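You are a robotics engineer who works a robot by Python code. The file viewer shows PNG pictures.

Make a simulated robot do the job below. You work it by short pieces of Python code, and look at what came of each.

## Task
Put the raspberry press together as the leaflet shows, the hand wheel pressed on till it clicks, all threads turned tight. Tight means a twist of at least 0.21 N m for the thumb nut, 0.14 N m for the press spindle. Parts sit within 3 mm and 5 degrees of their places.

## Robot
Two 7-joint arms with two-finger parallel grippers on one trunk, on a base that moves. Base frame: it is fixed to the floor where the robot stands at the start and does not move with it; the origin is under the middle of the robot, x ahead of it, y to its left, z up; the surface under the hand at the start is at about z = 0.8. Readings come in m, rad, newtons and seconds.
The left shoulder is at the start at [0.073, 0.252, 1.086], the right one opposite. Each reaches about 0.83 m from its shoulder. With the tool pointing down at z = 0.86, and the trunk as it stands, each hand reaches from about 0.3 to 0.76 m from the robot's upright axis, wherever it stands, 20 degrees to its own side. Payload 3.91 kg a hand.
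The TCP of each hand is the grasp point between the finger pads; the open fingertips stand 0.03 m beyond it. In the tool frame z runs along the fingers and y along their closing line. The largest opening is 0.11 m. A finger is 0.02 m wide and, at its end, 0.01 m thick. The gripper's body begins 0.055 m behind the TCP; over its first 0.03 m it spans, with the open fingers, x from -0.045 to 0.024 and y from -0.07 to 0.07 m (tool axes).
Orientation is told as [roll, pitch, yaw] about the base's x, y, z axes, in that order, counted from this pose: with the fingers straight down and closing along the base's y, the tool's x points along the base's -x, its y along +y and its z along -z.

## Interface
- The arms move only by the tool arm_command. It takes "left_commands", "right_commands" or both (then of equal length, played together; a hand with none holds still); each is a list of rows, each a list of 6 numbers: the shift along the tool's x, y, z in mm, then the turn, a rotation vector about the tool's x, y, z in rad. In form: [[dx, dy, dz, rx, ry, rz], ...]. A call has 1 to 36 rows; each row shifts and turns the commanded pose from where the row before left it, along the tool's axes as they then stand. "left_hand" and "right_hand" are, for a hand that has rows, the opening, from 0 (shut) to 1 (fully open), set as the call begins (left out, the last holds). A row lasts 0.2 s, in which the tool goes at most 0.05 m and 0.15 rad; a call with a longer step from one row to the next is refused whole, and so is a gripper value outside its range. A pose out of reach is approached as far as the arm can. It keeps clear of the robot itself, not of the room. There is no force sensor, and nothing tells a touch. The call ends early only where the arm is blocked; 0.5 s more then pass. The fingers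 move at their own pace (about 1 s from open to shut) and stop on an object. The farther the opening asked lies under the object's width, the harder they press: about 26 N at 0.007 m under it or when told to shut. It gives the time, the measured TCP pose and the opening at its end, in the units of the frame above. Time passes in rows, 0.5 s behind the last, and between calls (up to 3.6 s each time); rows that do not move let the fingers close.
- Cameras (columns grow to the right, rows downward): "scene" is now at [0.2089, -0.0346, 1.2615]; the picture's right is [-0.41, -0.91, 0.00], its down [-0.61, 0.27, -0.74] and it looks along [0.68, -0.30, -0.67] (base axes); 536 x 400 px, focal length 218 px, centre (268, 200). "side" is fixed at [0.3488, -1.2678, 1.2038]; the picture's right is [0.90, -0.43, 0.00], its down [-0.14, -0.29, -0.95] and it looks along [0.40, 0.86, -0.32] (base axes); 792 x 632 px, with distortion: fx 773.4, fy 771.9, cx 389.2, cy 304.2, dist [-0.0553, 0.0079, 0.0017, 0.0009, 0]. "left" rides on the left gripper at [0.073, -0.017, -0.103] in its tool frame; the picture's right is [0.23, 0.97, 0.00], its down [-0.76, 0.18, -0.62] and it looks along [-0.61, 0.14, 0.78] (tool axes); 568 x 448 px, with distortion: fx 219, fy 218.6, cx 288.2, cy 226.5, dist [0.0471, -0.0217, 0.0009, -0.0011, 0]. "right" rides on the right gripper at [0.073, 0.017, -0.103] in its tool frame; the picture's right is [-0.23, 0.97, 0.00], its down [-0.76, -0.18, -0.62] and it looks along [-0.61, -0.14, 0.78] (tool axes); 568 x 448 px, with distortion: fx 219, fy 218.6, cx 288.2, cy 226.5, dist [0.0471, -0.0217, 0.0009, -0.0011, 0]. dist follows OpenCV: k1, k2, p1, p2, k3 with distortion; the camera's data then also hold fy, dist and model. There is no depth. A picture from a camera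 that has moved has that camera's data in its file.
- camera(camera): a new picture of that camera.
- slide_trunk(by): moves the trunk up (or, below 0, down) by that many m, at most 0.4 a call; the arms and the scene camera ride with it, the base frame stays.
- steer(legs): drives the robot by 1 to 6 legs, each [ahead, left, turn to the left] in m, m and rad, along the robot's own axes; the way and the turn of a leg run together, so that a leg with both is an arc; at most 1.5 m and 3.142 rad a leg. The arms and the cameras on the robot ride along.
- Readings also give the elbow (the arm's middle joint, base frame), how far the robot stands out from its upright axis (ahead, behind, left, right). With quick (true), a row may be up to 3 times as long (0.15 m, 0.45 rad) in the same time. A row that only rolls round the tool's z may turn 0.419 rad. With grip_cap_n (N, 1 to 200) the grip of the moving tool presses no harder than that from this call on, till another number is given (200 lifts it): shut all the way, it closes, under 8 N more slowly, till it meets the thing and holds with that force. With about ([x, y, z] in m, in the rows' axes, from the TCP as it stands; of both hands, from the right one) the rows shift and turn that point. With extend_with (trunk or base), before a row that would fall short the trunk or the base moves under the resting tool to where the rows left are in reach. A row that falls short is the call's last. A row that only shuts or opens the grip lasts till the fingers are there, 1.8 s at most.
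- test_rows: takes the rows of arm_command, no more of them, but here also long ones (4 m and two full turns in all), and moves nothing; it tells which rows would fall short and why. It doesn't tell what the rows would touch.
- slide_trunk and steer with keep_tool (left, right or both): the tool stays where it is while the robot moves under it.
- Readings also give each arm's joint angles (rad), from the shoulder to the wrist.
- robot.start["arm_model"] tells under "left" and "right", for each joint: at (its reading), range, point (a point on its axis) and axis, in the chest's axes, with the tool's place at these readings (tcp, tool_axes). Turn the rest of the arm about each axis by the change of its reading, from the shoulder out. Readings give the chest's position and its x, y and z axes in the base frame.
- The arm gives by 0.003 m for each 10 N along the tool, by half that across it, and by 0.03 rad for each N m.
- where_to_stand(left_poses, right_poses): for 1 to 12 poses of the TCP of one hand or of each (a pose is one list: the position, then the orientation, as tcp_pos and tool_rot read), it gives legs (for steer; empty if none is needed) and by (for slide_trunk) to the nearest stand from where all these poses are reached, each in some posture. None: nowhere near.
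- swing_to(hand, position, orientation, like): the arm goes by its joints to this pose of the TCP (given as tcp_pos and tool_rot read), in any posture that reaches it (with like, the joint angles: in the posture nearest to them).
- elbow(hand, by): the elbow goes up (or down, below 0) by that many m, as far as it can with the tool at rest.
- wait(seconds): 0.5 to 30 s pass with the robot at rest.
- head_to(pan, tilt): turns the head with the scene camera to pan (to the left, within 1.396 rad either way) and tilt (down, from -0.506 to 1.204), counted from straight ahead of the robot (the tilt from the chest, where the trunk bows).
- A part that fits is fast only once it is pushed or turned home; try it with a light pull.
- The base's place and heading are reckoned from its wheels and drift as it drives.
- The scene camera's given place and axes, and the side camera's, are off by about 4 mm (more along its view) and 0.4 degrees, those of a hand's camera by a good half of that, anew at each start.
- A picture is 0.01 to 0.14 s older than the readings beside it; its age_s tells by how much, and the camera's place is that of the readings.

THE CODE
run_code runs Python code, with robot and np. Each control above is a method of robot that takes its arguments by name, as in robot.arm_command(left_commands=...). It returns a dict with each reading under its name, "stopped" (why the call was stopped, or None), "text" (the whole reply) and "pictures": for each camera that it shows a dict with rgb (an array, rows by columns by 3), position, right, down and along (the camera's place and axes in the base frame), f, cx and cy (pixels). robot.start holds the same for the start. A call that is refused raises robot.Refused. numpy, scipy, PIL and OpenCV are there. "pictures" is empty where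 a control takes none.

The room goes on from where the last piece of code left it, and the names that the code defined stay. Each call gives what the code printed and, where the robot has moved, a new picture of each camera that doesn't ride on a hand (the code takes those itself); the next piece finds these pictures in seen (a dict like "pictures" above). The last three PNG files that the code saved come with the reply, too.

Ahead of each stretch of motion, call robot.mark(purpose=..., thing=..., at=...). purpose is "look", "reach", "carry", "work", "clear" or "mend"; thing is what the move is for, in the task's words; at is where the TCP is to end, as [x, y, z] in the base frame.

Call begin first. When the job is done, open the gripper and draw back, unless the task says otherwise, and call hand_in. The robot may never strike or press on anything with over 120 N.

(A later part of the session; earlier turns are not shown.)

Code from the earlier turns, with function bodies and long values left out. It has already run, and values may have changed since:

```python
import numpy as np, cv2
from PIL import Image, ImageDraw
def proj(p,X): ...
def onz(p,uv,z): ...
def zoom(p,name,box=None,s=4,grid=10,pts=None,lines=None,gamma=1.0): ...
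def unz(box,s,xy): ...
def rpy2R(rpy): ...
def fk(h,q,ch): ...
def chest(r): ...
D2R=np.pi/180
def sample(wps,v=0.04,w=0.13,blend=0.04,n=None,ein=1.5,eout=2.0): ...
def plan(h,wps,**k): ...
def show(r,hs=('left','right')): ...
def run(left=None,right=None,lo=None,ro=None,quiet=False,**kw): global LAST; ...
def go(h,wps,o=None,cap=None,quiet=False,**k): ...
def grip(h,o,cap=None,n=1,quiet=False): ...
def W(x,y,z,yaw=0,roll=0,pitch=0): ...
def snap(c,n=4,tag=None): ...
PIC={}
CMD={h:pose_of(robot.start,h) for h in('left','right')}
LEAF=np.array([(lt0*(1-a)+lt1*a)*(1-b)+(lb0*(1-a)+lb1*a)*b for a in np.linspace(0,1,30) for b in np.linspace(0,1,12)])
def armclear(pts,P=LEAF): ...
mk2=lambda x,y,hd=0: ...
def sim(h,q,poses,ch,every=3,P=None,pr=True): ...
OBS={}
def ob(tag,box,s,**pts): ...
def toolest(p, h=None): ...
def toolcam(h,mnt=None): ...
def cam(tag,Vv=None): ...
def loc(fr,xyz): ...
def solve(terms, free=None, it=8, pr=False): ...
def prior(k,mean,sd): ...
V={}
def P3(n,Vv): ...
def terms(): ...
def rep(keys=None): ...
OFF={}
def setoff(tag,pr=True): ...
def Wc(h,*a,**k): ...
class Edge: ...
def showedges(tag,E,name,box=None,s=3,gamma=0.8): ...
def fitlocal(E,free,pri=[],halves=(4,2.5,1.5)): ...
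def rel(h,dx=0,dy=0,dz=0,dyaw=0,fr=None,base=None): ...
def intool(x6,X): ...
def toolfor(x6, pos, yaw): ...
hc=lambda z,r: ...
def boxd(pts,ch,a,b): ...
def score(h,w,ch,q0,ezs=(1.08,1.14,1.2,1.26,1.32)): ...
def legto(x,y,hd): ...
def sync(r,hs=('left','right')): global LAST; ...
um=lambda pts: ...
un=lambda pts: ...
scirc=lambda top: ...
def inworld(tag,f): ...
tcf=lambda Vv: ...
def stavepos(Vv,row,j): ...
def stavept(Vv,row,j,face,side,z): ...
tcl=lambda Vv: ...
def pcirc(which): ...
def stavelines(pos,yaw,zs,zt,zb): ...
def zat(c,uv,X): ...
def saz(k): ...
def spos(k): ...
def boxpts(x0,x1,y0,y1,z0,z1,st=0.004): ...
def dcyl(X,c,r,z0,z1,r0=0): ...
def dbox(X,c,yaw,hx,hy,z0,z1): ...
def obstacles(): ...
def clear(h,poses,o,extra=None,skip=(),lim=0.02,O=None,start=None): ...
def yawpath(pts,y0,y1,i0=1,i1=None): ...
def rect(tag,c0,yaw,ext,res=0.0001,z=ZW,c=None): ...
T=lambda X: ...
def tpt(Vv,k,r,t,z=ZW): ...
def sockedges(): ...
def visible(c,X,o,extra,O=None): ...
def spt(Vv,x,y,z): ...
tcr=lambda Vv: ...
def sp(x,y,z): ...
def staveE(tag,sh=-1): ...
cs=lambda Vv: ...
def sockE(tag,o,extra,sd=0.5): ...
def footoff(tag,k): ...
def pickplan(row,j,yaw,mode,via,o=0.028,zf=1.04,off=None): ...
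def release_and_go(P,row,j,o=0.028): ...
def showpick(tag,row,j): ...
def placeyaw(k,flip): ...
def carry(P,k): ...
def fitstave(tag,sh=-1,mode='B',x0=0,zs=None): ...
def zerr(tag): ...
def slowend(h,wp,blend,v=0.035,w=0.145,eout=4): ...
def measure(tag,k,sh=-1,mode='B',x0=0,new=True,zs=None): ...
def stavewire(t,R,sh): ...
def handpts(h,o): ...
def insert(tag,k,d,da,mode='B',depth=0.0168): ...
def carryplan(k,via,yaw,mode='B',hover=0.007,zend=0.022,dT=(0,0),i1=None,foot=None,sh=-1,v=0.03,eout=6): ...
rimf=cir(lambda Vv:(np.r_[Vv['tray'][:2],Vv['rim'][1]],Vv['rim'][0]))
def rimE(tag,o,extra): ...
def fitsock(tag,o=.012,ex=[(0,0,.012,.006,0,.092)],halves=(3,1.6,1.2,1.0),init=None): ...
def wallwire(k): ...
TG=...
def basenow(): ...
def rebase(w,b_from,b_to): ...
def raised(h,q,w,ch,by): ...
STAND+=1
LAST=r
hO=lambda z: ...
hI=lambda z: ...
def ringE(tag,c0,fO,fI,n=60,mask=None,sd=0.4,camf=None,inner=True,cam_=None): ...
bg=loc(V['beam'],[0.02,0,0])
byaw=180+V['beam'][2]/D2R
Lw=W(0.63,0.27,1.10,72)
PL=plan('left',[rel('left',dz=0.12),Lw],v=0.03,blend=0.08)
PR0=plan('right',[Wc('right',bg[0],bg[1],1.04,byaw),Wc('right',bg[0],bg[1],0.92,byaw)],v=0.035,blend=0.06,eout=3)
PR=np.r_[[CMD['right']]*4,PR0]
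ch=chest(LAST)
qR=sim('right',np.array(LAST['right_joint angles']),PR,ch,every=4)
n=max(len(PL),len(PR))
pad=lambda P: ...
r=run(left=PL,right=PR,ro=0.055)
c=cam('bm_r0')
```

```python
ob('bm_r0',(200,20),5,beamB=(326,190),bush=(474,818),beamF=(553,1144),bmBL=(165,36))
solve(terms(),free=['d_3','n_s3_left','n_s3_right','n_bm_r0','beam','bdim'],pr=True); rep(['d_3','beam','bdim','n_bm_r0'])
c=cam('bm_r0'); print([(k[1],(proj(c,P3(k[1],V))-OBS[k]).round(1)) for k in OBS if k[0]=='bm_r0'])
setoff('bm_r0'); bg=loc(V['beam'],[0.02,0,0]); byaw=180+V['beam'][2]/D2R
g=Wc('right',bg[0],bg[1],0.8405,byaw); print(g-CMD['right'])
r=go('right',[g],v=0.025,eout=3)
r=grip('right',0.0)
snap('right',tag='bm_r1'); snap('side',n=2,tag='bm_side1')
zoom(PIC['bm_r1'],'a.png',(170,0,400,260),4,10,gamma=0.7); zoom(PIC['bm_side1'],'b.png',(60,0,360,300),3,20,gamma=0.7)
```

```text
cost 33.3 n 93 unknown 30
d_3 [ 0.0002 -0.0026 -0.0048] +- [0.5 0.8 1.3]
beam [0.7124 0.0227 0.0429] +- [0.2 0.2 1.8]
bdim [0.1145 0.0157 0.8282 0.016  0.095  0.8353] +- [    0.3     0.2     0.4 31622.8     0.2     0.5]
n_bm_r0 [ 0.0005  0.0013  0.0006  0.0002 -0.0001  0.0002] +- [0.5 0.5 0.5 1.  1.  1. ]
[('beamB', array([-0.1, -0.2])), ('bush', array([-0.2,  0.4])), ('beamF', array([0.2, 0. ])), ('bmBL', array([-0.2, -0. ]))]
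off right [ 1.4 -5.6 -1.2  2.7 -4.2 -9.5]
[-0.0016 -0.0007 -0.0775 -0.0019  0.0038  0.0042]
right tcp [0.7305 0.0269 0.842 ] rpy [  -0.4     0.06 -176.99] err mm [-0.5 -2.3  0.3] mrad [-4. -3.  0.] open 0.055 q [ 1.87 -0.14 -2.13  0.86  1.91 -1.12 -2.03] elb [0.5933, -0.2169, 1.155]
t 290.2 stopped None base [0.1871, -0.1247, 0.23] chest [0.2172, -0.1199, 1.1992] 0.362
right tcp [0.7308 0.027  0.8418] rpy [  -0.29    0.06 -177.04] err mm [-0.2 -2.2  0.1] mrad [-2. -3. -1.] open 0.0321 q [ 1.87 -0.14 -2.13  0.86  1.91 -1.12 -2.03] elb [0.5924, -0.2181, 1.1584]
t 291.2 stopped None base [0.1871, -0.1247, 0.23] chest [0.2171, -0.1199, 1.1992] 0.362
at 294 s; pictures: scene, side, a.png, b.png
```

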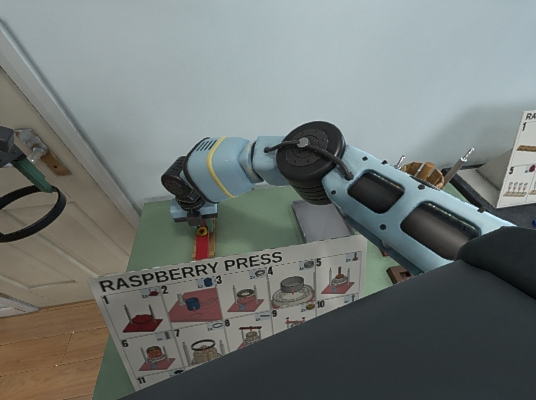

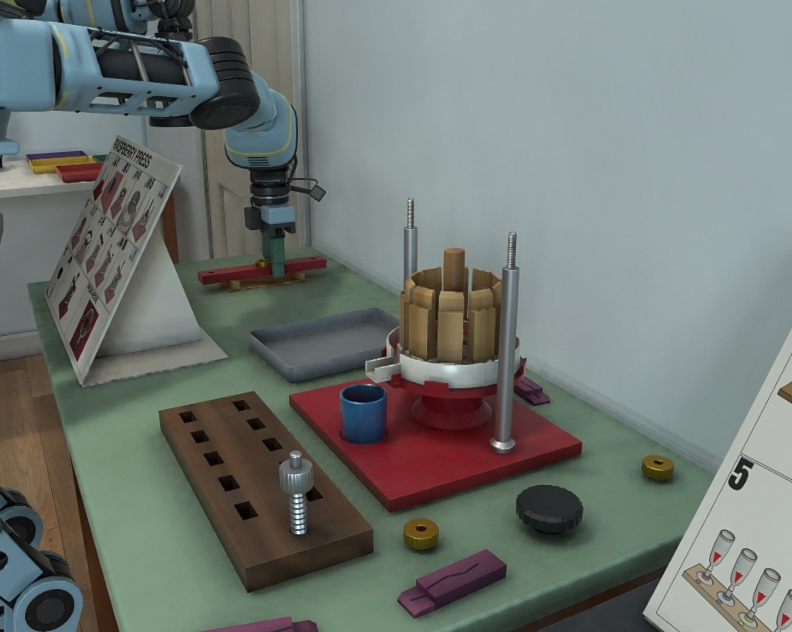

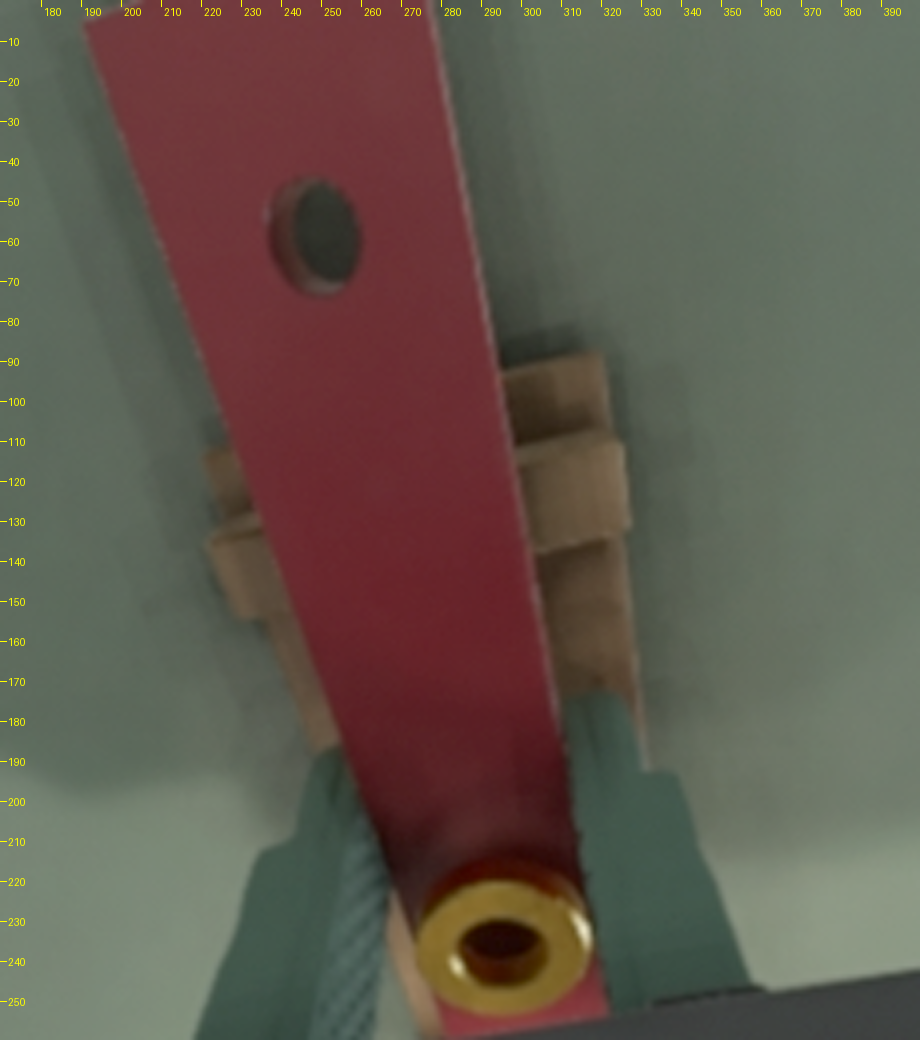

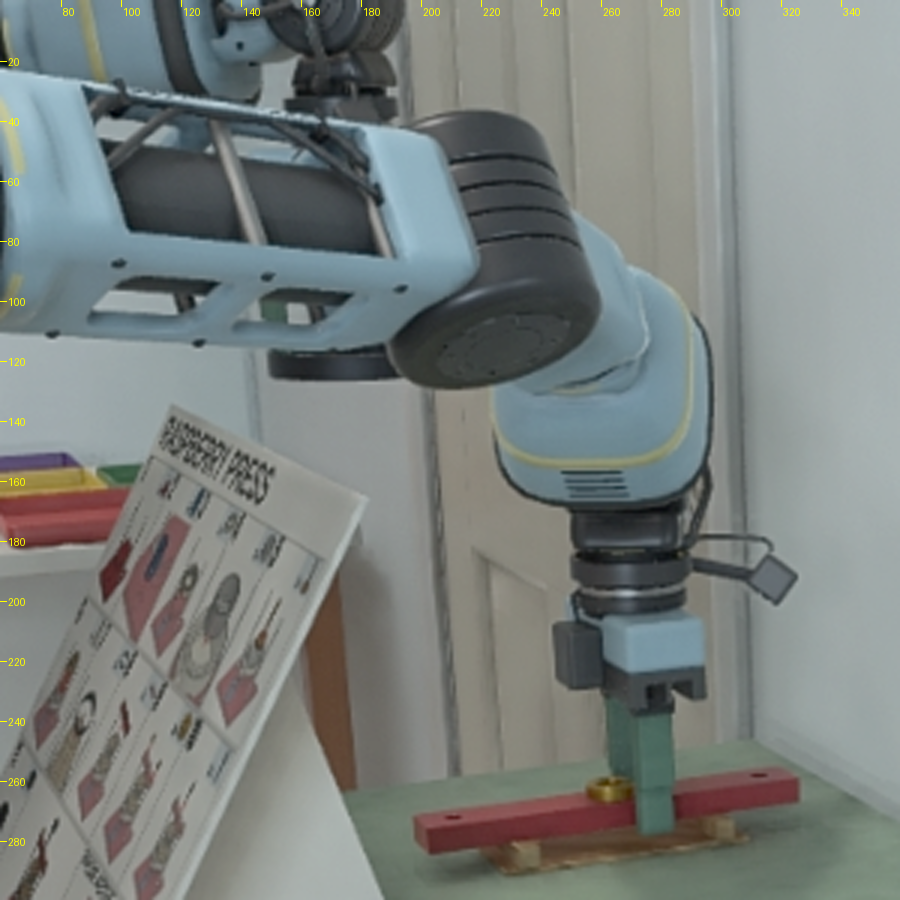

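```python
qL=np.array(LAST['left_joint angles']); qR=np.array(LAST['right_joint angles']); qR0=qR.copy(); qR0[6]=0
for x,y,hd in ((0.215,-0.58,3),(0.22,-0.58,4),(0.22,-0.57,3),(0.225,-0.58,2),(0.225,-0.60,3)):
    ch=mk2(x,y,hd)
    print(x,y,hd,' '.join('%s %.2f'%(k,score(h,w_,ch,qL if h=='left' else qR0,ezs=(1.08,1.18,1.28))[0]) for k,(h,w_) in TG.items()))
c=cam('st_scene'); a=onz(c,(317,189),0.8); b=onz(c,(390,152),0.8); print('other leaflet foot',a,b,'top',onz(c,(300,98),1.064),onz(c,(387,72),1.064),'corner of other table',onz(c,(276,160),0.8),onz(c,(392,272),0.8))
bN=basenow(); bB=np.array([0.222,-0.58,3*D2R]); chB=mk2(0.222,-0.58,3); chN=chest(LAST)
Lpre=W(0.7435,-0.595,1.10,60); Rpre=W(0.60,-0.85,1.14,140)
Ln=rebase(Lpre,bB,bN); Rn=rebase(Rpre,bB,bN); print(bN,Ln[:3],Ln[5]/D2R,Rn[:3],Rn[5]/D2R)
PR=plan('right',[rel('right',dz=0.20),W(0.69,-0.10,1.14,172),Rn],v=0.035,blend=0.08,ein=3)
PL0=plan('left',[Ln],v=0.03); PL=np.r_[[CMD['left']]*(len(PR)+1-len(PL0)),PL0]
q1R=sim('right',qR,PR,chN,every=4); q1L=sim('left',qL,PL,chN,every=4)
n=max(len(PL),len(PR)); print('gap',np.round(np.linalg.norm((pad(PL)-pad(PR))[:,:2],axis=1),3))
bp=boxpts(-0.135,0.095,-.016,.016,0.013,0.03,.01); print('beam-leaflet',min(np.linalg.norm((p[:3]+bp@rpy2R(p[3:]).T)[:,None]-LEAF[None],axis=2).min() for p in PR))
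for f in np.linspace(0,1,6):
    b=bN+(bB-bN)*f; ch=mk2(b[0],b[1],b[2]/D2R); print(round(f,1),[round(float(armclear(fk(h,q,ch)[2])),3) for h,q in(('left',q1L),('right',q1R))],end=' ')
print(); print(fk('right',q1R,chB)[2].round(3)); sim('left',q1L,sample([Lpre,W(0.7435,-0.595,0.998,60)]),chB,every=9)
```

```text
0.215 -0.58 3 hoop 0.34 beam 0.63 n1 0.44 n2 0.18 pL 0.37 pR 0.56 spR 0.05 spL 0.09 topR 0.36 topL 0.37 wh 0.57
0.22 -0.58 4 hoop 0.32 beam 0.65 n1 0.41 n2 0.27 pL 0.40 pR 0.56 spR -1.00 spL 0.07 topR 0.36 topL 0.37 wh 0.57
0.22 -0.57 3 hoop 0.32 beam 0.65 n1 0.42 n2 0.24 pL 0.41 pR 0.56 spR -1.00 spL 0.06 topR 0.36 topL 0.37 wh 0.57
0.225 -0.58 2 hoop 0.39 beam 0.62 n1 0.42 n2 0.23 pL 0.36 pR 0.56 spR 0.03 spL 0.10 topR 0.36 topL 0.36 wh 0.57
0.225 -0.6 3 hoop 0.42 beam 0.59 n1 0.42 n2 0.26 pL 0.31 pR 0.56 spR 0.04 spL 0.15 topR 0.36 topL 0.36 wh 0.57
other leaflet foot [ 0.713  -0.9313  0.8   ] [ 0.7256 -1.3399  0.8   ] top [ 0.8677 -0.9315  1.064 ] [ 0.8804 -1.3452  1.064 ] corner of other table [ 0.9261 -0.8922  0.8   ] [ 0.3706 -0.9072  0.8   ]
[ 0.1873 -0.1273  0.2207] [ 0.704  -0.0547  1.1   ] 69.64422249345071 [ 0.6052 -0.3301  1.14  ] 149.64422249345068
  3 [0.731 0.029 0.927] 183 q [ 2.04 -0.09 -2.07  0.99  1.95 -1.21 -1.99] elb [ 0.6   -0.234  1.212] err 0.0 clear 0.143
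  7 [ 0.722 -0.     1.056] 181 q [ 2.28  0.05 -1.98  1.19  2.05 -1.36 -1.91] elb [ 0.599 -0.28   1.296] err 0.0 clear 0.195
  11 [ 0.687 -0.107  1.13 ] 171 q [ 2.51  0.38 -1.98  1.61  2.1  -1.4  -1.68] elb [ 0.581 -0.395  1.356] err 0.0 clear 0.235
  15 [ 0.641 -0.234  1.14 ] 159 q [ 2.68  0.76 -2.06  2.    2.08 -1.43 -1.48] elb [ 0.533 -0.522  1.359] err 0.0 clear 0.258
  19 [ 0.605 -0.33   1.14 ] 150 q [ 2.73  1.11 -2.02  2.2   2.   -1.61 -1.37] elb [ 0.481 -0.612  1.306] err 0.0 clear 0.265
  min clear 0.103 max err 0.0
  3 [0.63 0.27 1.1 ] 72 q [ 2.19  0.85 -1.64  1.63 -1.4   1.68 -1.32] elb [0.356 0.407 1.251] err 0.0 clear 0.293
  7 [0.63 0.27 1.1 ] 72 q [ 2.19  0.85 -1.64  1.63 -1.4   1.68 -1.32] elb [0.356 0.407 1.251] err 0.0 clear 0.293
  11 [0.651 0.176 1.1  ] 71 q [ 2.18  0.65 -1.63  1.62 -1.37  1.65 -1.14] elb [0.408 0.364 1.26 ] err 0.0 clear 0.258
  15 [0.678 0.061 1.1  ] 70 q [ 2.17  0.35 -1.62  1.48 -1.35  1.62 -1.  ] elb [0.466 0.284 1.267] err 0.0 clear 0.232
  19 [ 0.702 -0.047  1.1  ] 70 q [ 2.16  0.03 -1.61  1.21 -1.34  1.62 -0.98] elb [0.5   0.185 1.267] err 0.0 clear 0.207
  20 [ 0.704 -0.055  1.1  ] 70 q [ 2.16  0.01 -1.61  1.18 -1.34  1.62 -0.98] elb [0.501 0.177 1.267] err 0.0 clear 0.204
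  min clear 0.204 max err 0.0
gap [0.261 0.261 0.261 0.261 0.261 0.263 0.271 0.285 0.295 0.291 0.287 0.286 0.286 0.289 0.293 0.297 0.303 0.31  0.309 0.299 0.293]
beam-leaflet 0.046007045426213596
0.0 [0.199, 0.265] 0.2 [0.189, 0.303] 0.4 [0.187, 0.36] 0.6 [0.185, 0.429] 0.8 [0.182, 0.506] 1.0 [0.182, 0.587] 
[[ 0.281 -0.759  1.189]
 [ 0.284 -0.829  1.189]
 [ 0.32  -0.917  1.221]
 [ 0.429 -1.108  1.302]
 [ 0.499 -1.036  1.318]
 [ 0.599 -0.852  1.325]
 [ 0.599 -0.852  1.27 ]]
  4 [ 0.744 -0.595  0.998] 60 q [ 2.02  0.03 -1.7   1.24 -1.45  1.48 -0.94] elb [ 0.591 -0.328  1.214] err 0.0 clear 0.146
  min clear 0.146 max err 0.0
at 294 s; pictures: none, as the robot has not moved
```

```python
robot.mark(purpose='carry',thing='hoop and cross-beam',at=[0.7435,-0.595,0.998])
r=run(left=PL,right=PR)
assert not r['stopped'] and abs(r['right_opening']-0.032)<0.002 and abs(r['left_opening']-0.088)<0.002
for h in CMD: print(h,armclear(fk(h,np.array(r[h+'_joint angles']),chest(r))[2]).round(3))
leg=legto(0.222,-0.58,3); print(leg)
r=robot.steer(legs=[leg]); print(r['stopped'])
STAND+=1; V['d_%d'%STAND]=V['d_%d'%(STAND-1)].copy(); LAST=r
for h in CMD: CMD[h]=rebase(CMD[h],bN,bB)
sync(r); show(r); print(basenow())
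for c_ in('left','right','scene','side'): snap(c_,tag='s4_'+c_)
zoom(PIC['s4_left'],'a.png',None,2,50,gamma=0.7); zoom(PIC['s4_right'],'b.png',None,2,50,gamma=0.7)
```

```text
left tcp [ 0.7044 -0.0563  1.0968] rpy [ 0.   -0.29 69.79] err mm [ 0.4 -1.6 -3.2] mrad [ 0. -5.  2.] open 0.0879 q [ 2.14  0.   -1.6   1.18 -1.37  1.63 -0.97] elb [0.5019, 0.1715, 1.2644]
right tcp [ 0.6044 -0.3319  1.1415] rpy [ -0.23   0.   149.6 ] err mm [-0.8 -1.8  1.5] mrad [-4.  0. -1.] open 0.0321 q [ 2.65  1.14 -1.93  2.21  1.98 -1.64 -1.35] elb [0.4826, -0.613, 1.2958]
t 299.5 stopped None base [0.1871, -0.1247, 0.23] chest [0.217, -0.1191, 1.2015] 0.354
left 0.202
right 0.265
[-0.027316263429095176, -0.4537514250099676, -0.168420900514955]
None
left tcp [ 0.7449 -0.5904  1.0987] rpy [-0.06 -0.29 60.1 ] err mm [-0.8 -0.3  0. ] mrad [1. 0. 1.] open 0.088 q [ 2.14  0.   -1.6   1.18 -1.37  1.63 -0.98] elb [0.5847, -0.3286, 1.2649]
right tcp [ 0.6014 -0.8454  1.1406] rpy [ -0.11   0.06 139.8 ] err mm [ 0.8 -0.5  0.8] mrad [-1.  0. -2.] open 0.0321 q [ 2.65  1.14 -1.93  2.21  1.98 -1.64 -1.35] elb [0.434, -1.105, 1.2954]
t 316.0 stopped None base [0.2244, -0.5732, 0.054] chest [0.2537, -0.5714, 1.2017] 0.354
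[ 0.2246 -0.5758  0.0517]
at 324 s; pictures: scene, side, a.png, b.png
```

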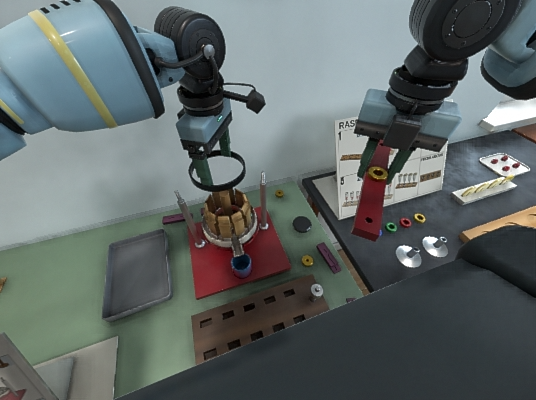

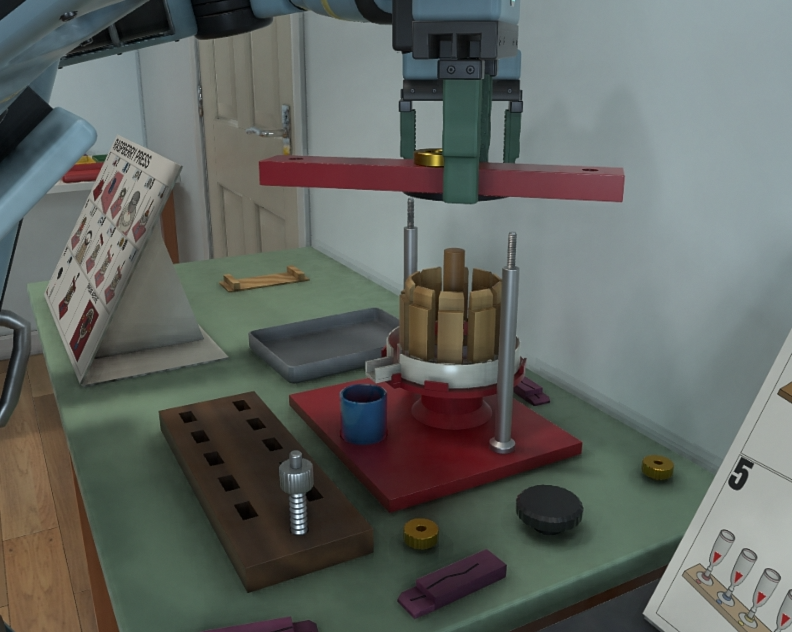

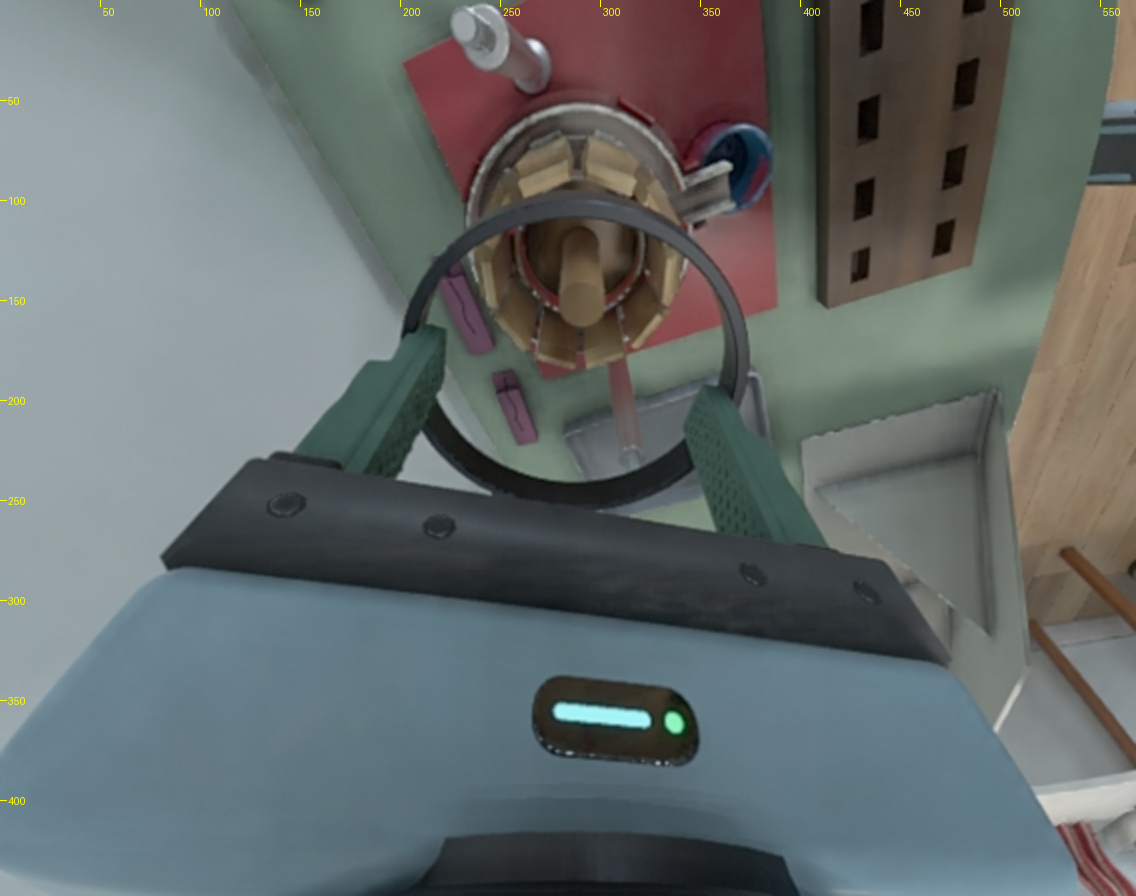

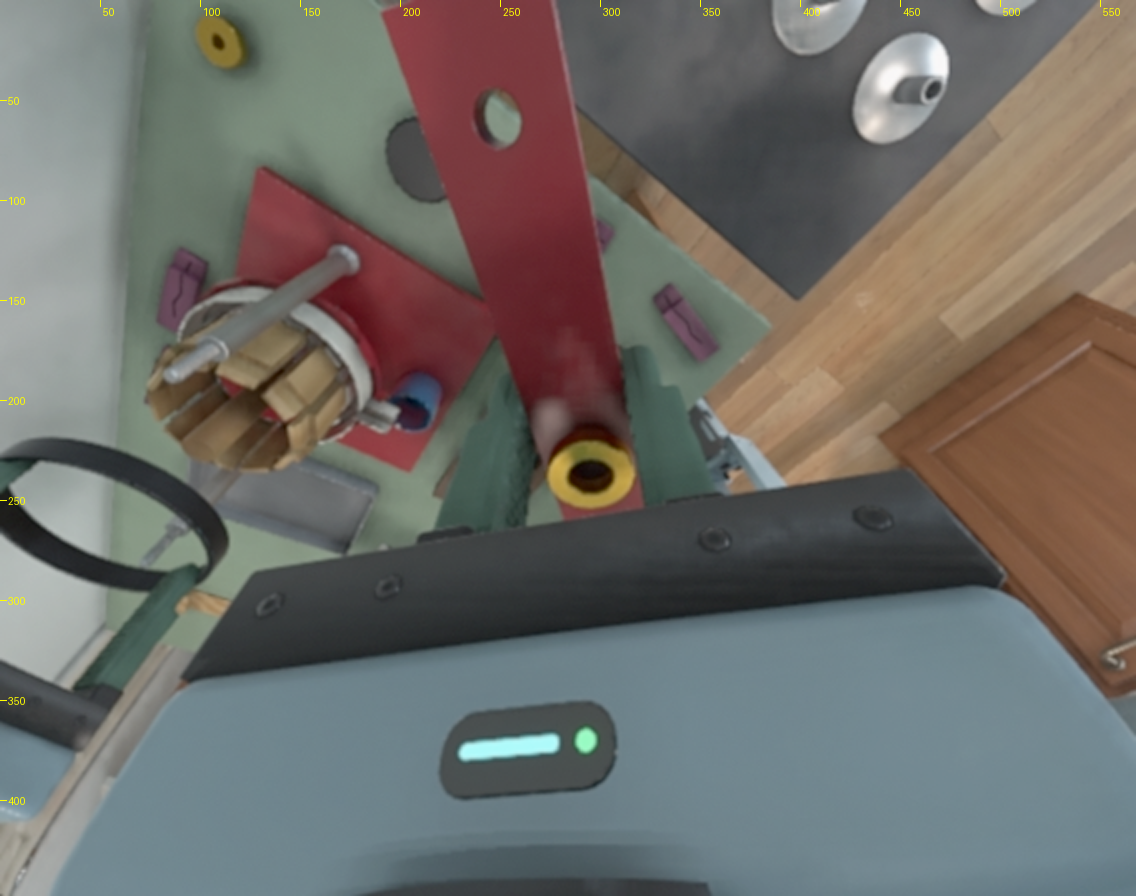

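```python
items=[]
for tg,ns in (('s4_left',('baseBR','baseFL','baseBL','rackBL','rackFL','postR')),('s4_right',('baseBR','baseFL','postR','nut2','shR','postL')),('s4_scene',('baseFL','baseFR','rackBL','rackBR','nut1','nut2'))):
    for n in ns: items.append((tg,n,proj(cam(tg),P3(n,V))))
def tiles2(items,name,half=10,s=9,cols=6,gamma=0.75):
    w=(2*half)*s; rows=(len(items)+cols-1)//cols; I=Image.new('RGB',(w*cols,w*rows)); d=ImageDraw.Draw(I); B={}
    for i,(tg,n,uv) in enumerate(items):
        im=np.pad(PIC[tg]['rgb'],((40,40),(40,40),(0,0))); x,y=int(round(uv[0]))-half,int(round(uv[1]))-half
        c=(255*(im[y+40:y+40+2*half,x+40:x+40+2*half]/255.)**gamma).astype(np.uint8); I.paste(Image.fromarray(cv2.resize(c,None,fx=s,fy=s,interpolation=cv2.INTER_CUBIC)),((i%cols)*w,(i//cols)*w))
        ox,oy=(i%cols)*w,(i//cols)*w; px,py=(uv[0]-x+.5)*s-.5+ox,(uv[1]-y+.5)*s-.5+oy; d.ellipse([px-1.5,py-1.5,px+1.5,py+1.5],fill=(0,255,255)); d.text((ox+2,oy+2),tg+' '+n,fill=(255,255,0)); d.rectangle([ox,oy,ox+w-1,oy+w-1],outline=(255,255,255))
        B[(i//cols,i%cols)]=(tg,n,x,y)
    I.save(name); globals()['TB']=(B,w,s)
def tob(*xy):
    B,w,s=TB
    for x,y in xy:
        tg,n,bx,by=B[(int(y//w),int(x//w))]; OBS[(tg,n)]=unz((bx,by),s,(x%w,y%w))
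tiles2(items,'a.png')
```

```text
at 324 s; pictures: a.png
```

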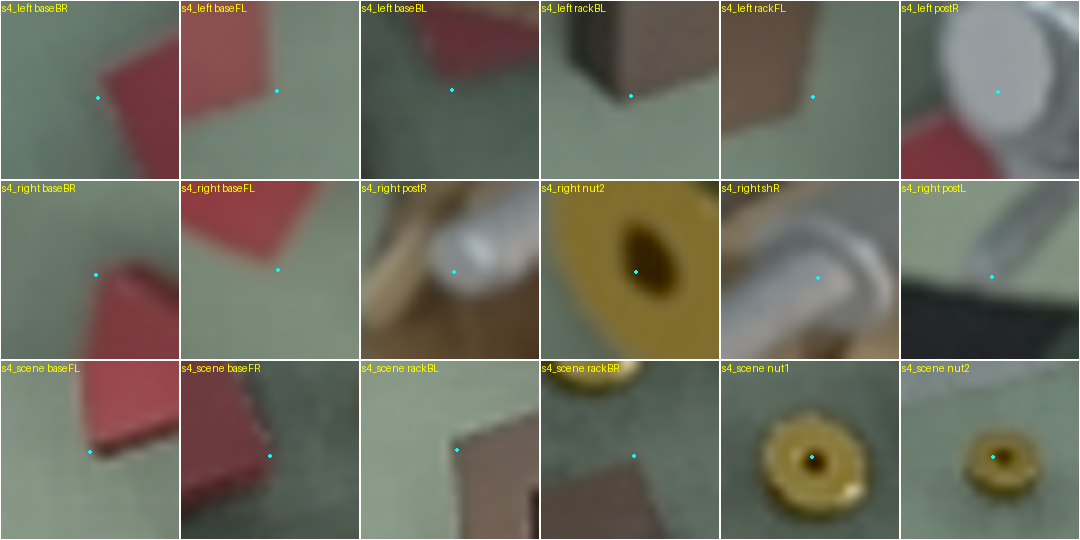

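```python
tob((97,76),(272,93),(441,82),(622,102),(799,112),(996,70),(105,266),(271,265),(459,262),(650,261),(90,448),(272,461),(450,441),(634,459),(814,461),(1004,457))
solve(terms(),free=['d_4','n_s4_left','n_s4_right','n_s4_scene'],pr=True); rep(['d_4','n_s4_left','n_s4_right'])
print([(k,(proj(cam(k[0]),P3(k[1],V))-OBS[k]).round(1).tolist()) for k in OBS if k[0][:2]=='s4'])
setoff('s4_left'); setoff('s4_right')
# hoop in the left hand: origin at the centre of its bottom face
V['hoopT']=np.array([0,0,0.037,0,0,0.]); V['hdim']=np.array([0.0575,0.0535,0.014])
def hc_(i,top): return lambda Vv,t:intool(Vv['hoopT'],np.c_[Vv['hdim'][i]*np.cos(t),Vv['hdim'][i]*np.sin(t),0*t+top*Vv['hdim'][2]])
tcl=lambda Vv:toolcam('left',Vv['m_left'])
near=np.linspace(np.pi-1.0,np.pi+1.2,24); far=np.linspace(-0.6,0.6,14)
EHT=[]
for tg in('h_left2',):
    EHT+=[Edge(tg,hc_(0,1),near,camf=tcl,sd=.3,col=(-1,-1.3,-1)),Edge(tg,hc_(1,1),np.linspace(np.pi-.6,np.pi+.4,12),camf=tcl,sd=.3,col=(1,1.3,1)),Edge(tg,hc_(1,0),far,camf=tcl,sd=.3,col=(1,1,1)),Edge(tg,hc_(0,0),np.linspace(np.pi-.5,np.pi+.5,10),camf=tcl,sd=.3,col=(-1,-1,-1))]
fitlocal(EHT,['hoopT','hdim'],[prior('hoopT',[0,0,0.037,0,0,0],[.002,.0005,.0015,.01,.01,.001]),prior('hdim',[0.0575,0.0535,0.014],[.0003,.0005,.0003])]); rep(['hoopT','hdim'])
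showedges('h_left2',EHT,'a.png',(185,80,390,265),5)
t=np.linspace(0,2*np.pi,73); zoom(PIC['s4_left'],'b.png',(185,40,390,265),5,10,gamma=0.7,lines=[proj(tcl(V),hc_(i,1)(V,t)) for i in(0,1)]+[proj(cam('s4_left'),rimf(V,t))])
c=cam('s4_right'); zoom(PIC['s4_right'],'c.png',(0,130,200,310),5,10,gamma=0.7,lines=[proj(c,inworld('s4_left',hc_(0,i))(V,t)) for i in(0,1)]+[proj(c,rimf(V,t))])
```

```text
cost 7.5 n 53 unknown 21
d_4 [-0.0006 -0.0068  0.0056] +- [0.5 0.8 1.3]
n_s4_left [ 0.     -0.0002  0.0001  0.0005 -0.0005 -0.0001] +- [0.5 0.5 0.5 0.9 0.9 0.9]
n_s4_right [-0.0001  0.0001  0.0003  0.0001 -0.0002  0.0002] +- [0.5 0.5 0.5 0.9 0.9 0.9]
[(('s4_left', 'baseBR'), [-0.1, 0.4]), (('s4_left', 'baseFL'), [-0.4, 0.2]), (('s4_left', 'baseBL'), [0.1, 0.3]), (('s4_left', 'rackBL'), [-0.1, 0.1]), (('s4_left', 'rackFL'), [0.0, -0.1]), (('s4_left', 'postR'), [0.1, -0.3]), (('s4_right', 'baseBR'), [-0.2, -0.0]), (('s4_right', 'baseFL'), [0.1, 0.1]), (('s4_right', 'postR'), [0.1, 0.2]), (('s4_right', 'nut2'), [-0.0, -0.1]), (('s4_scene', 'baseFL'), [-0.2, -0.3]), (('s4_scene', 'baseFR'), [-0.2, -0.2]), (('s4_scene', 'rackBL'), [0.4, 0.2]), (('s4_scene', 'rackBR'), [0.0, 0.2]), (('s4_scene', 'nut1'), [0.0, 0.0]), (('s4_scene', 'nut2'), [-0.3, 0.1])]
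off left [-0.4 -4.2 -0.1 -0.2 -0.7  5.4]
off right [ 0.8 -4.5  0.3 -0.2  0.1  5.7]
n [23, 12, 14, 10] rms [0.2, 0.11, 0.1, 0.25]
hoopT [-0.0007  0.0003  0.0387 -0.0035  0.0037  0.    ] +- [0.3 0.1 0.6 6.1 5.7 1. ]
hdim [0.0574 0.0532 0.014 ] +- [0.2 0.2 0.3]
at 324 s; pictures: a.png, b.png, c.png
```

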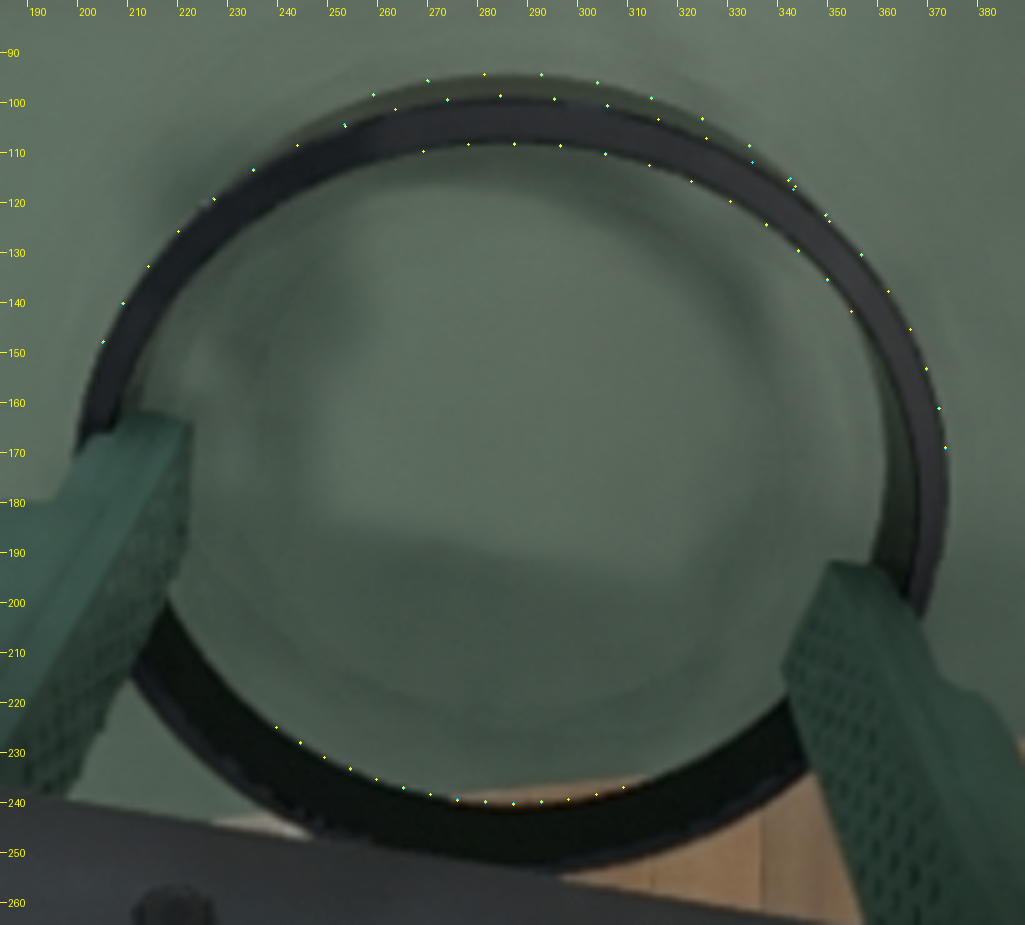

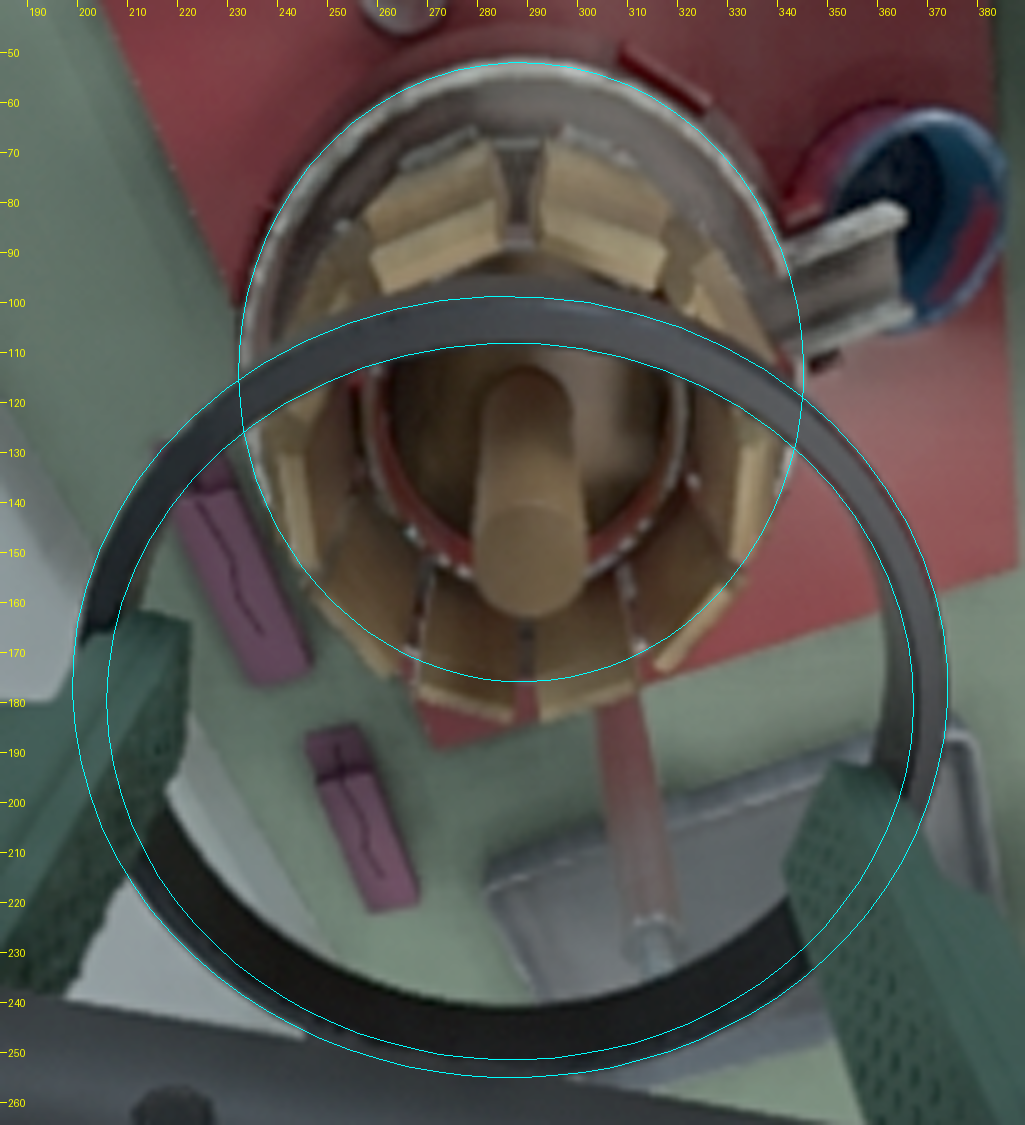

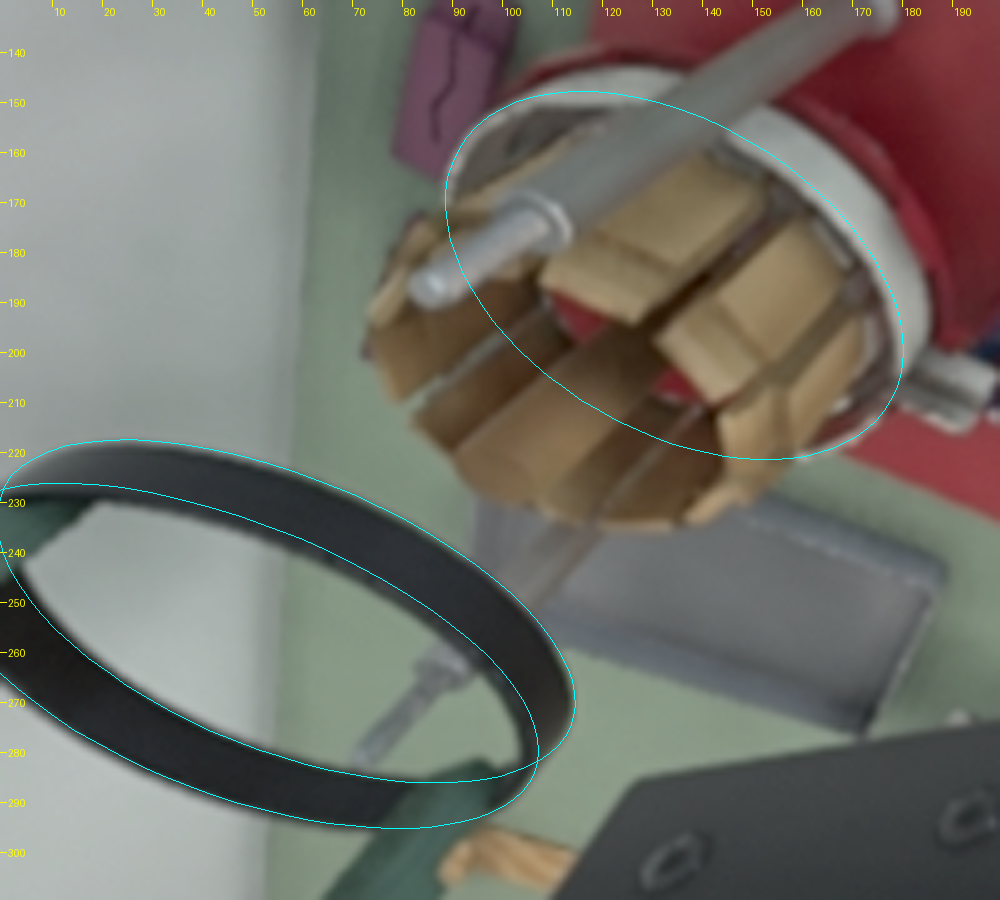

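```python
g=toolfor(V['hoopT'],[0.7437,-0.5948,0.972],60*D2R)-OFF['left']; print(g-CMD['left'])
robot.mark(purpose='carry',thing='hoop',at=[0.7437,-0.5948,0.998])
r=go('left',[g],v=0.025,eout=3)
for c_ in('left','right','side'): snap(c_,n=3,tag='hp_'+c_)
V['n_hp_left']=np.zeros(6); V['n_hp_right']=V['n_s4_right'].copy()
c=cam('hp_left'); zoom(PIC['hp_left'],'a.png',(185,60,390,265),5,10,gamma=0.7,lines=[proj(c,rimf(V,t))])
c=cam('hp_side'); zoom(PIC['hp_side'],'b.png',(385,230,525,330),8,10,gamma=0.7,lines=[proj(c,inworld('hp_left',hc_(0,0))(V,t))])
c=cam('hp_right'); zoom(PIC['hp_right'],'c.png',(40,130,200,260),7,10,gamma=0.7,lines=[proj(c,inworld('hp_left',hc_(0,0))(V,t))]); print(cam('hp_left')['tool'][0])
```

```text
[-0.0016 -0.0012 -0.0878  0.0026  0.0058 -0.0066]
left tcp [ 0.7446 -0.5906  1.0099] rpy [-0.17  0.17 59.64] err mm [ 0.6  0.7 -1. ] mrad [-3.  2. -1.] open 0.088 q [ 2.    0.02 -1.68  1.23 -1.46  1.5  -0.95] elb [0.5937, -0.3246, 1.2199]
t 326.5 stopped None base [0.2243, -0.5732, 0.054] chest [0.2538, -0.5709, 1.2017] 0.354
[ 0.744  -0.5956  1.0103]
at 331 s; pictures: scene, side, a.png, b.png, c.png
```

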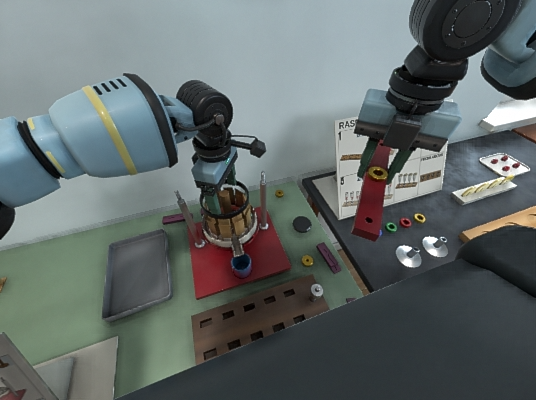

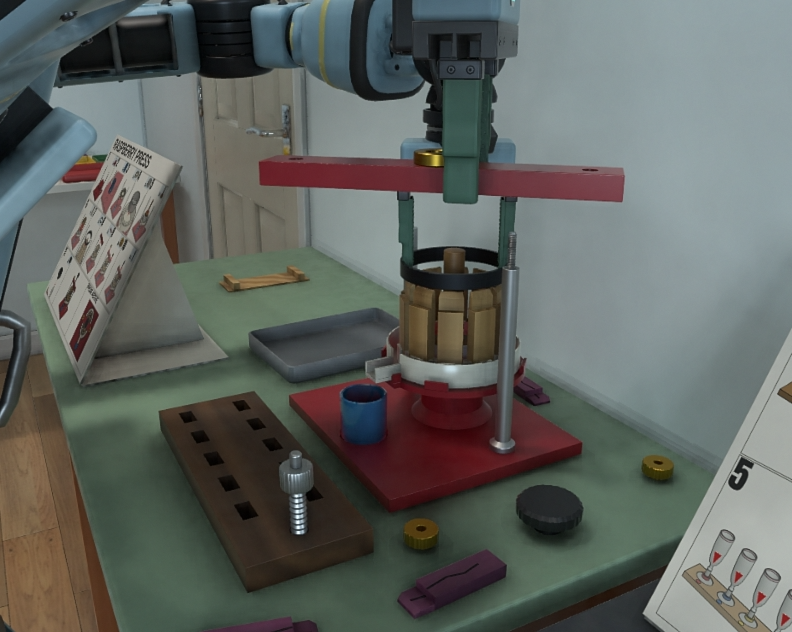

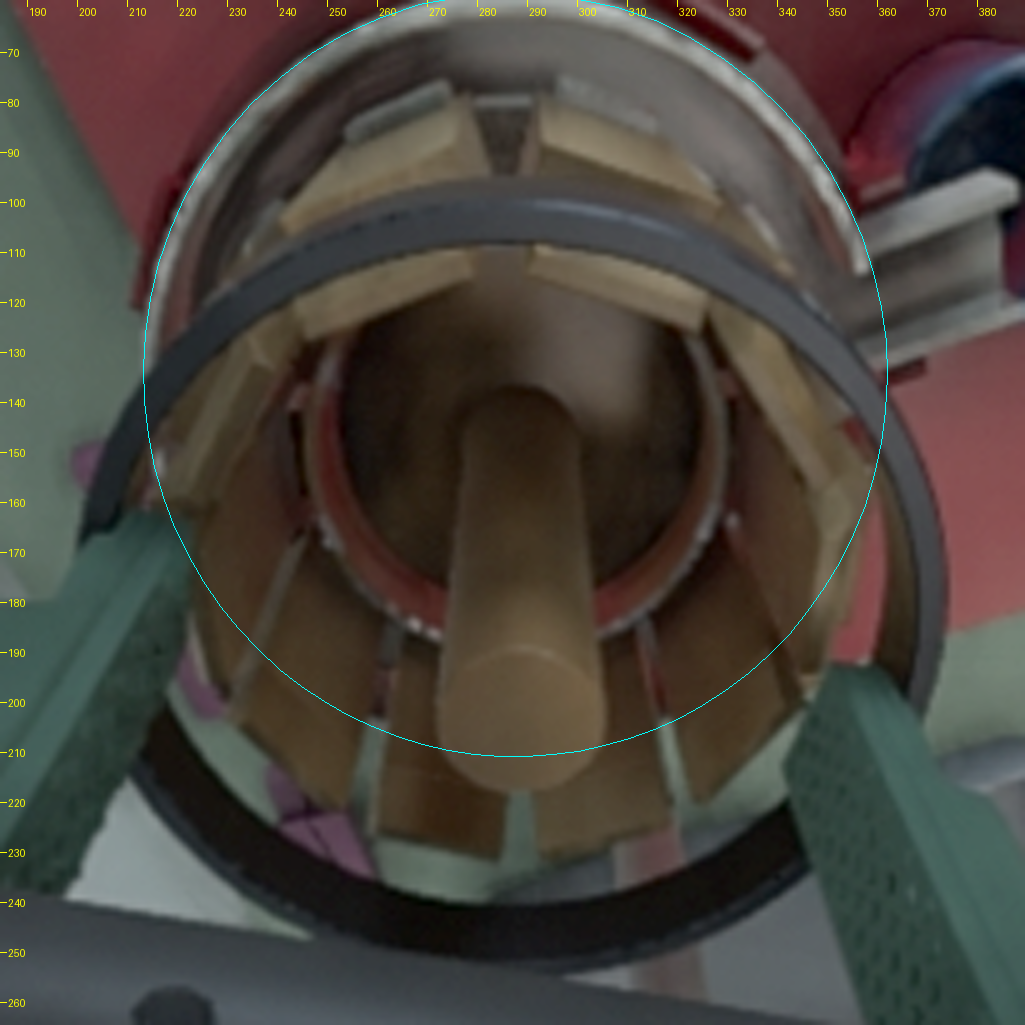

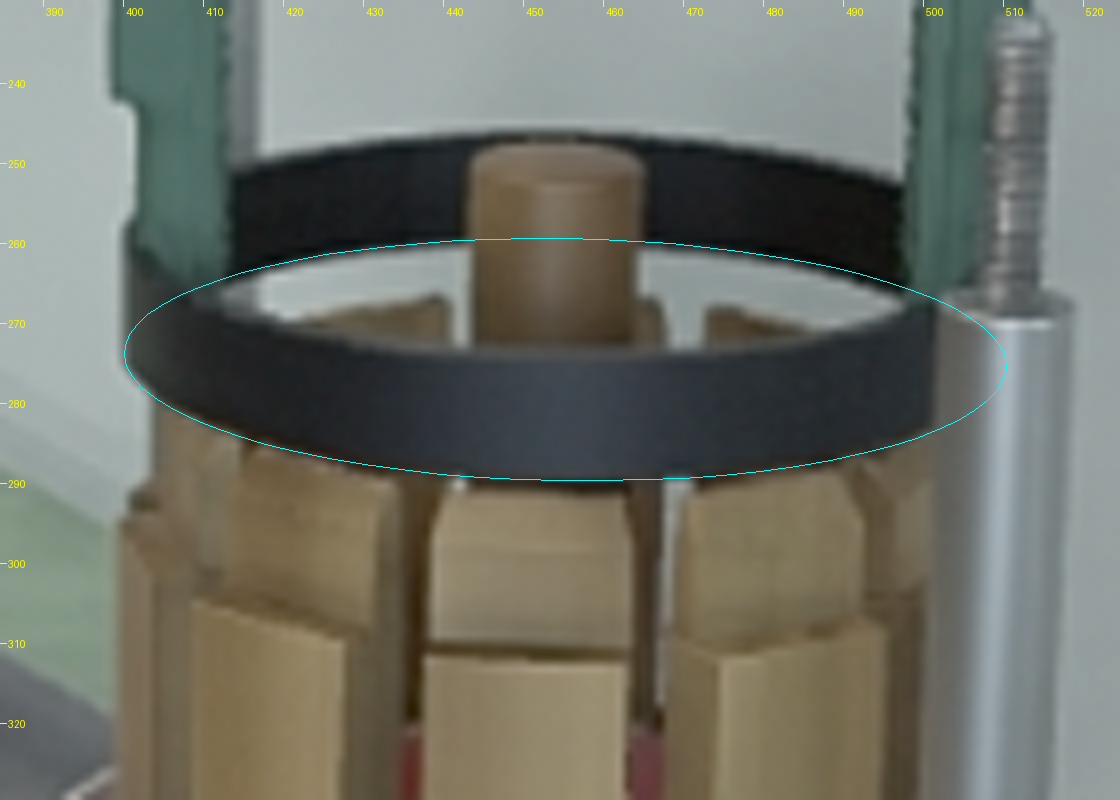

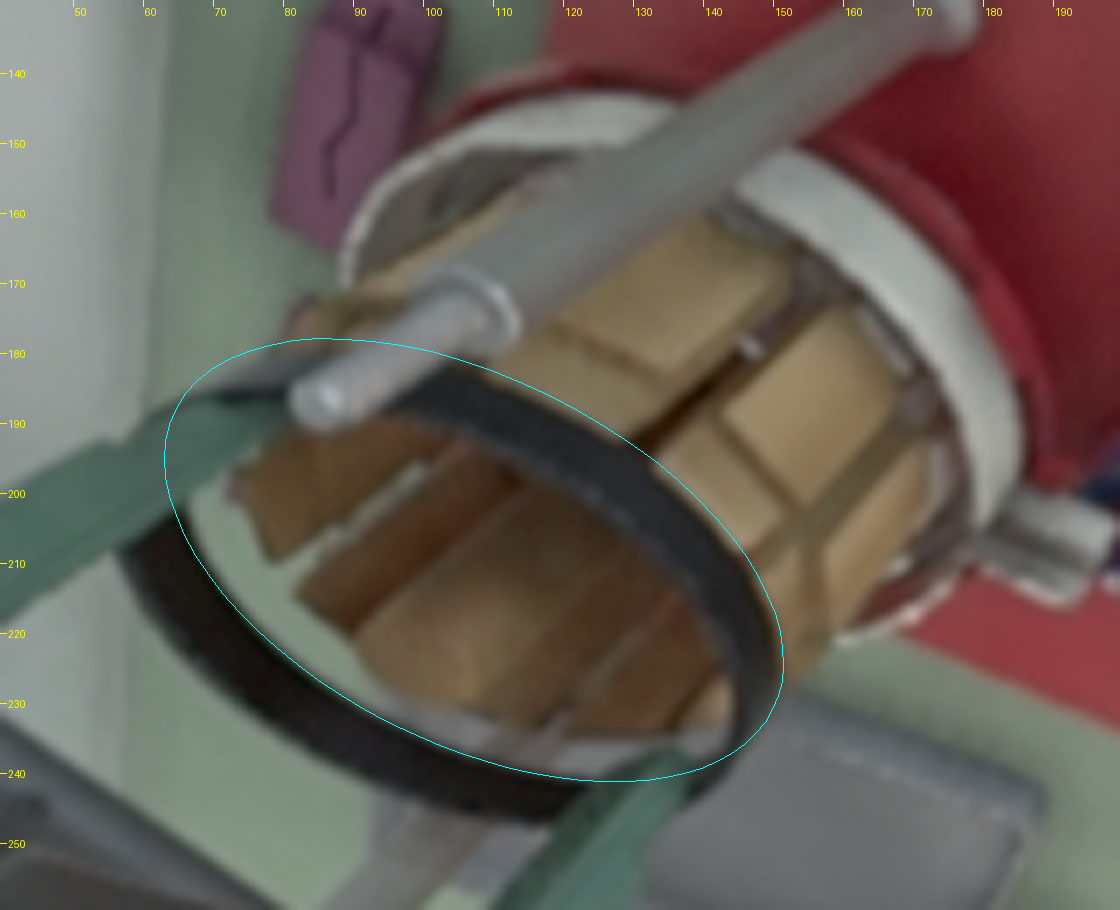

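```python
e0=toolest(PIC['hp_left'])-CMD['left']
r=go('left',[rel('left',-0.0004,0.0002,-0.0124)],v=0.004,ein=1,eout=1)
for c_ in('left','side'): snap(c_,n=3,tag='hq_'+c_)
print((e0*1000).round(1),((toolest(PIC['hq_left'])-CMD['left'])*1000).round(1))
zoom(PIC['hq_left'],'a.png',(185,60,390,265),5,10,gamma=0.7); zoom(PIC['hq_side'],'b.png',(385,230,525,330),8,10,gamma=0.7)
```

```text
left tcp [ 0.7444 -0.5911  0.9992] rpy [-0.11  0.17 59.64] err mm [0.8 0.  0.7] mrad [-2.  2. -1.] open 0.088 q [ 1.99  0.02 -1.68  1.23 -1.47  1.48 -0.95] elb [0.5897, -0.3224, 1.2097]
t 334.2 stopped None base [0.2243, -0.5732, 0.054] chest [0.2535, -0.571, 1.2018] 0.354
[ 0.4 -0.3 -0.6 -3.7  2.7 -1.6] [ 1.  -0.6  0.4 -1.8  1.9 -2. ]
at 337 s; pictures: scene, side, a.png, b.png
```

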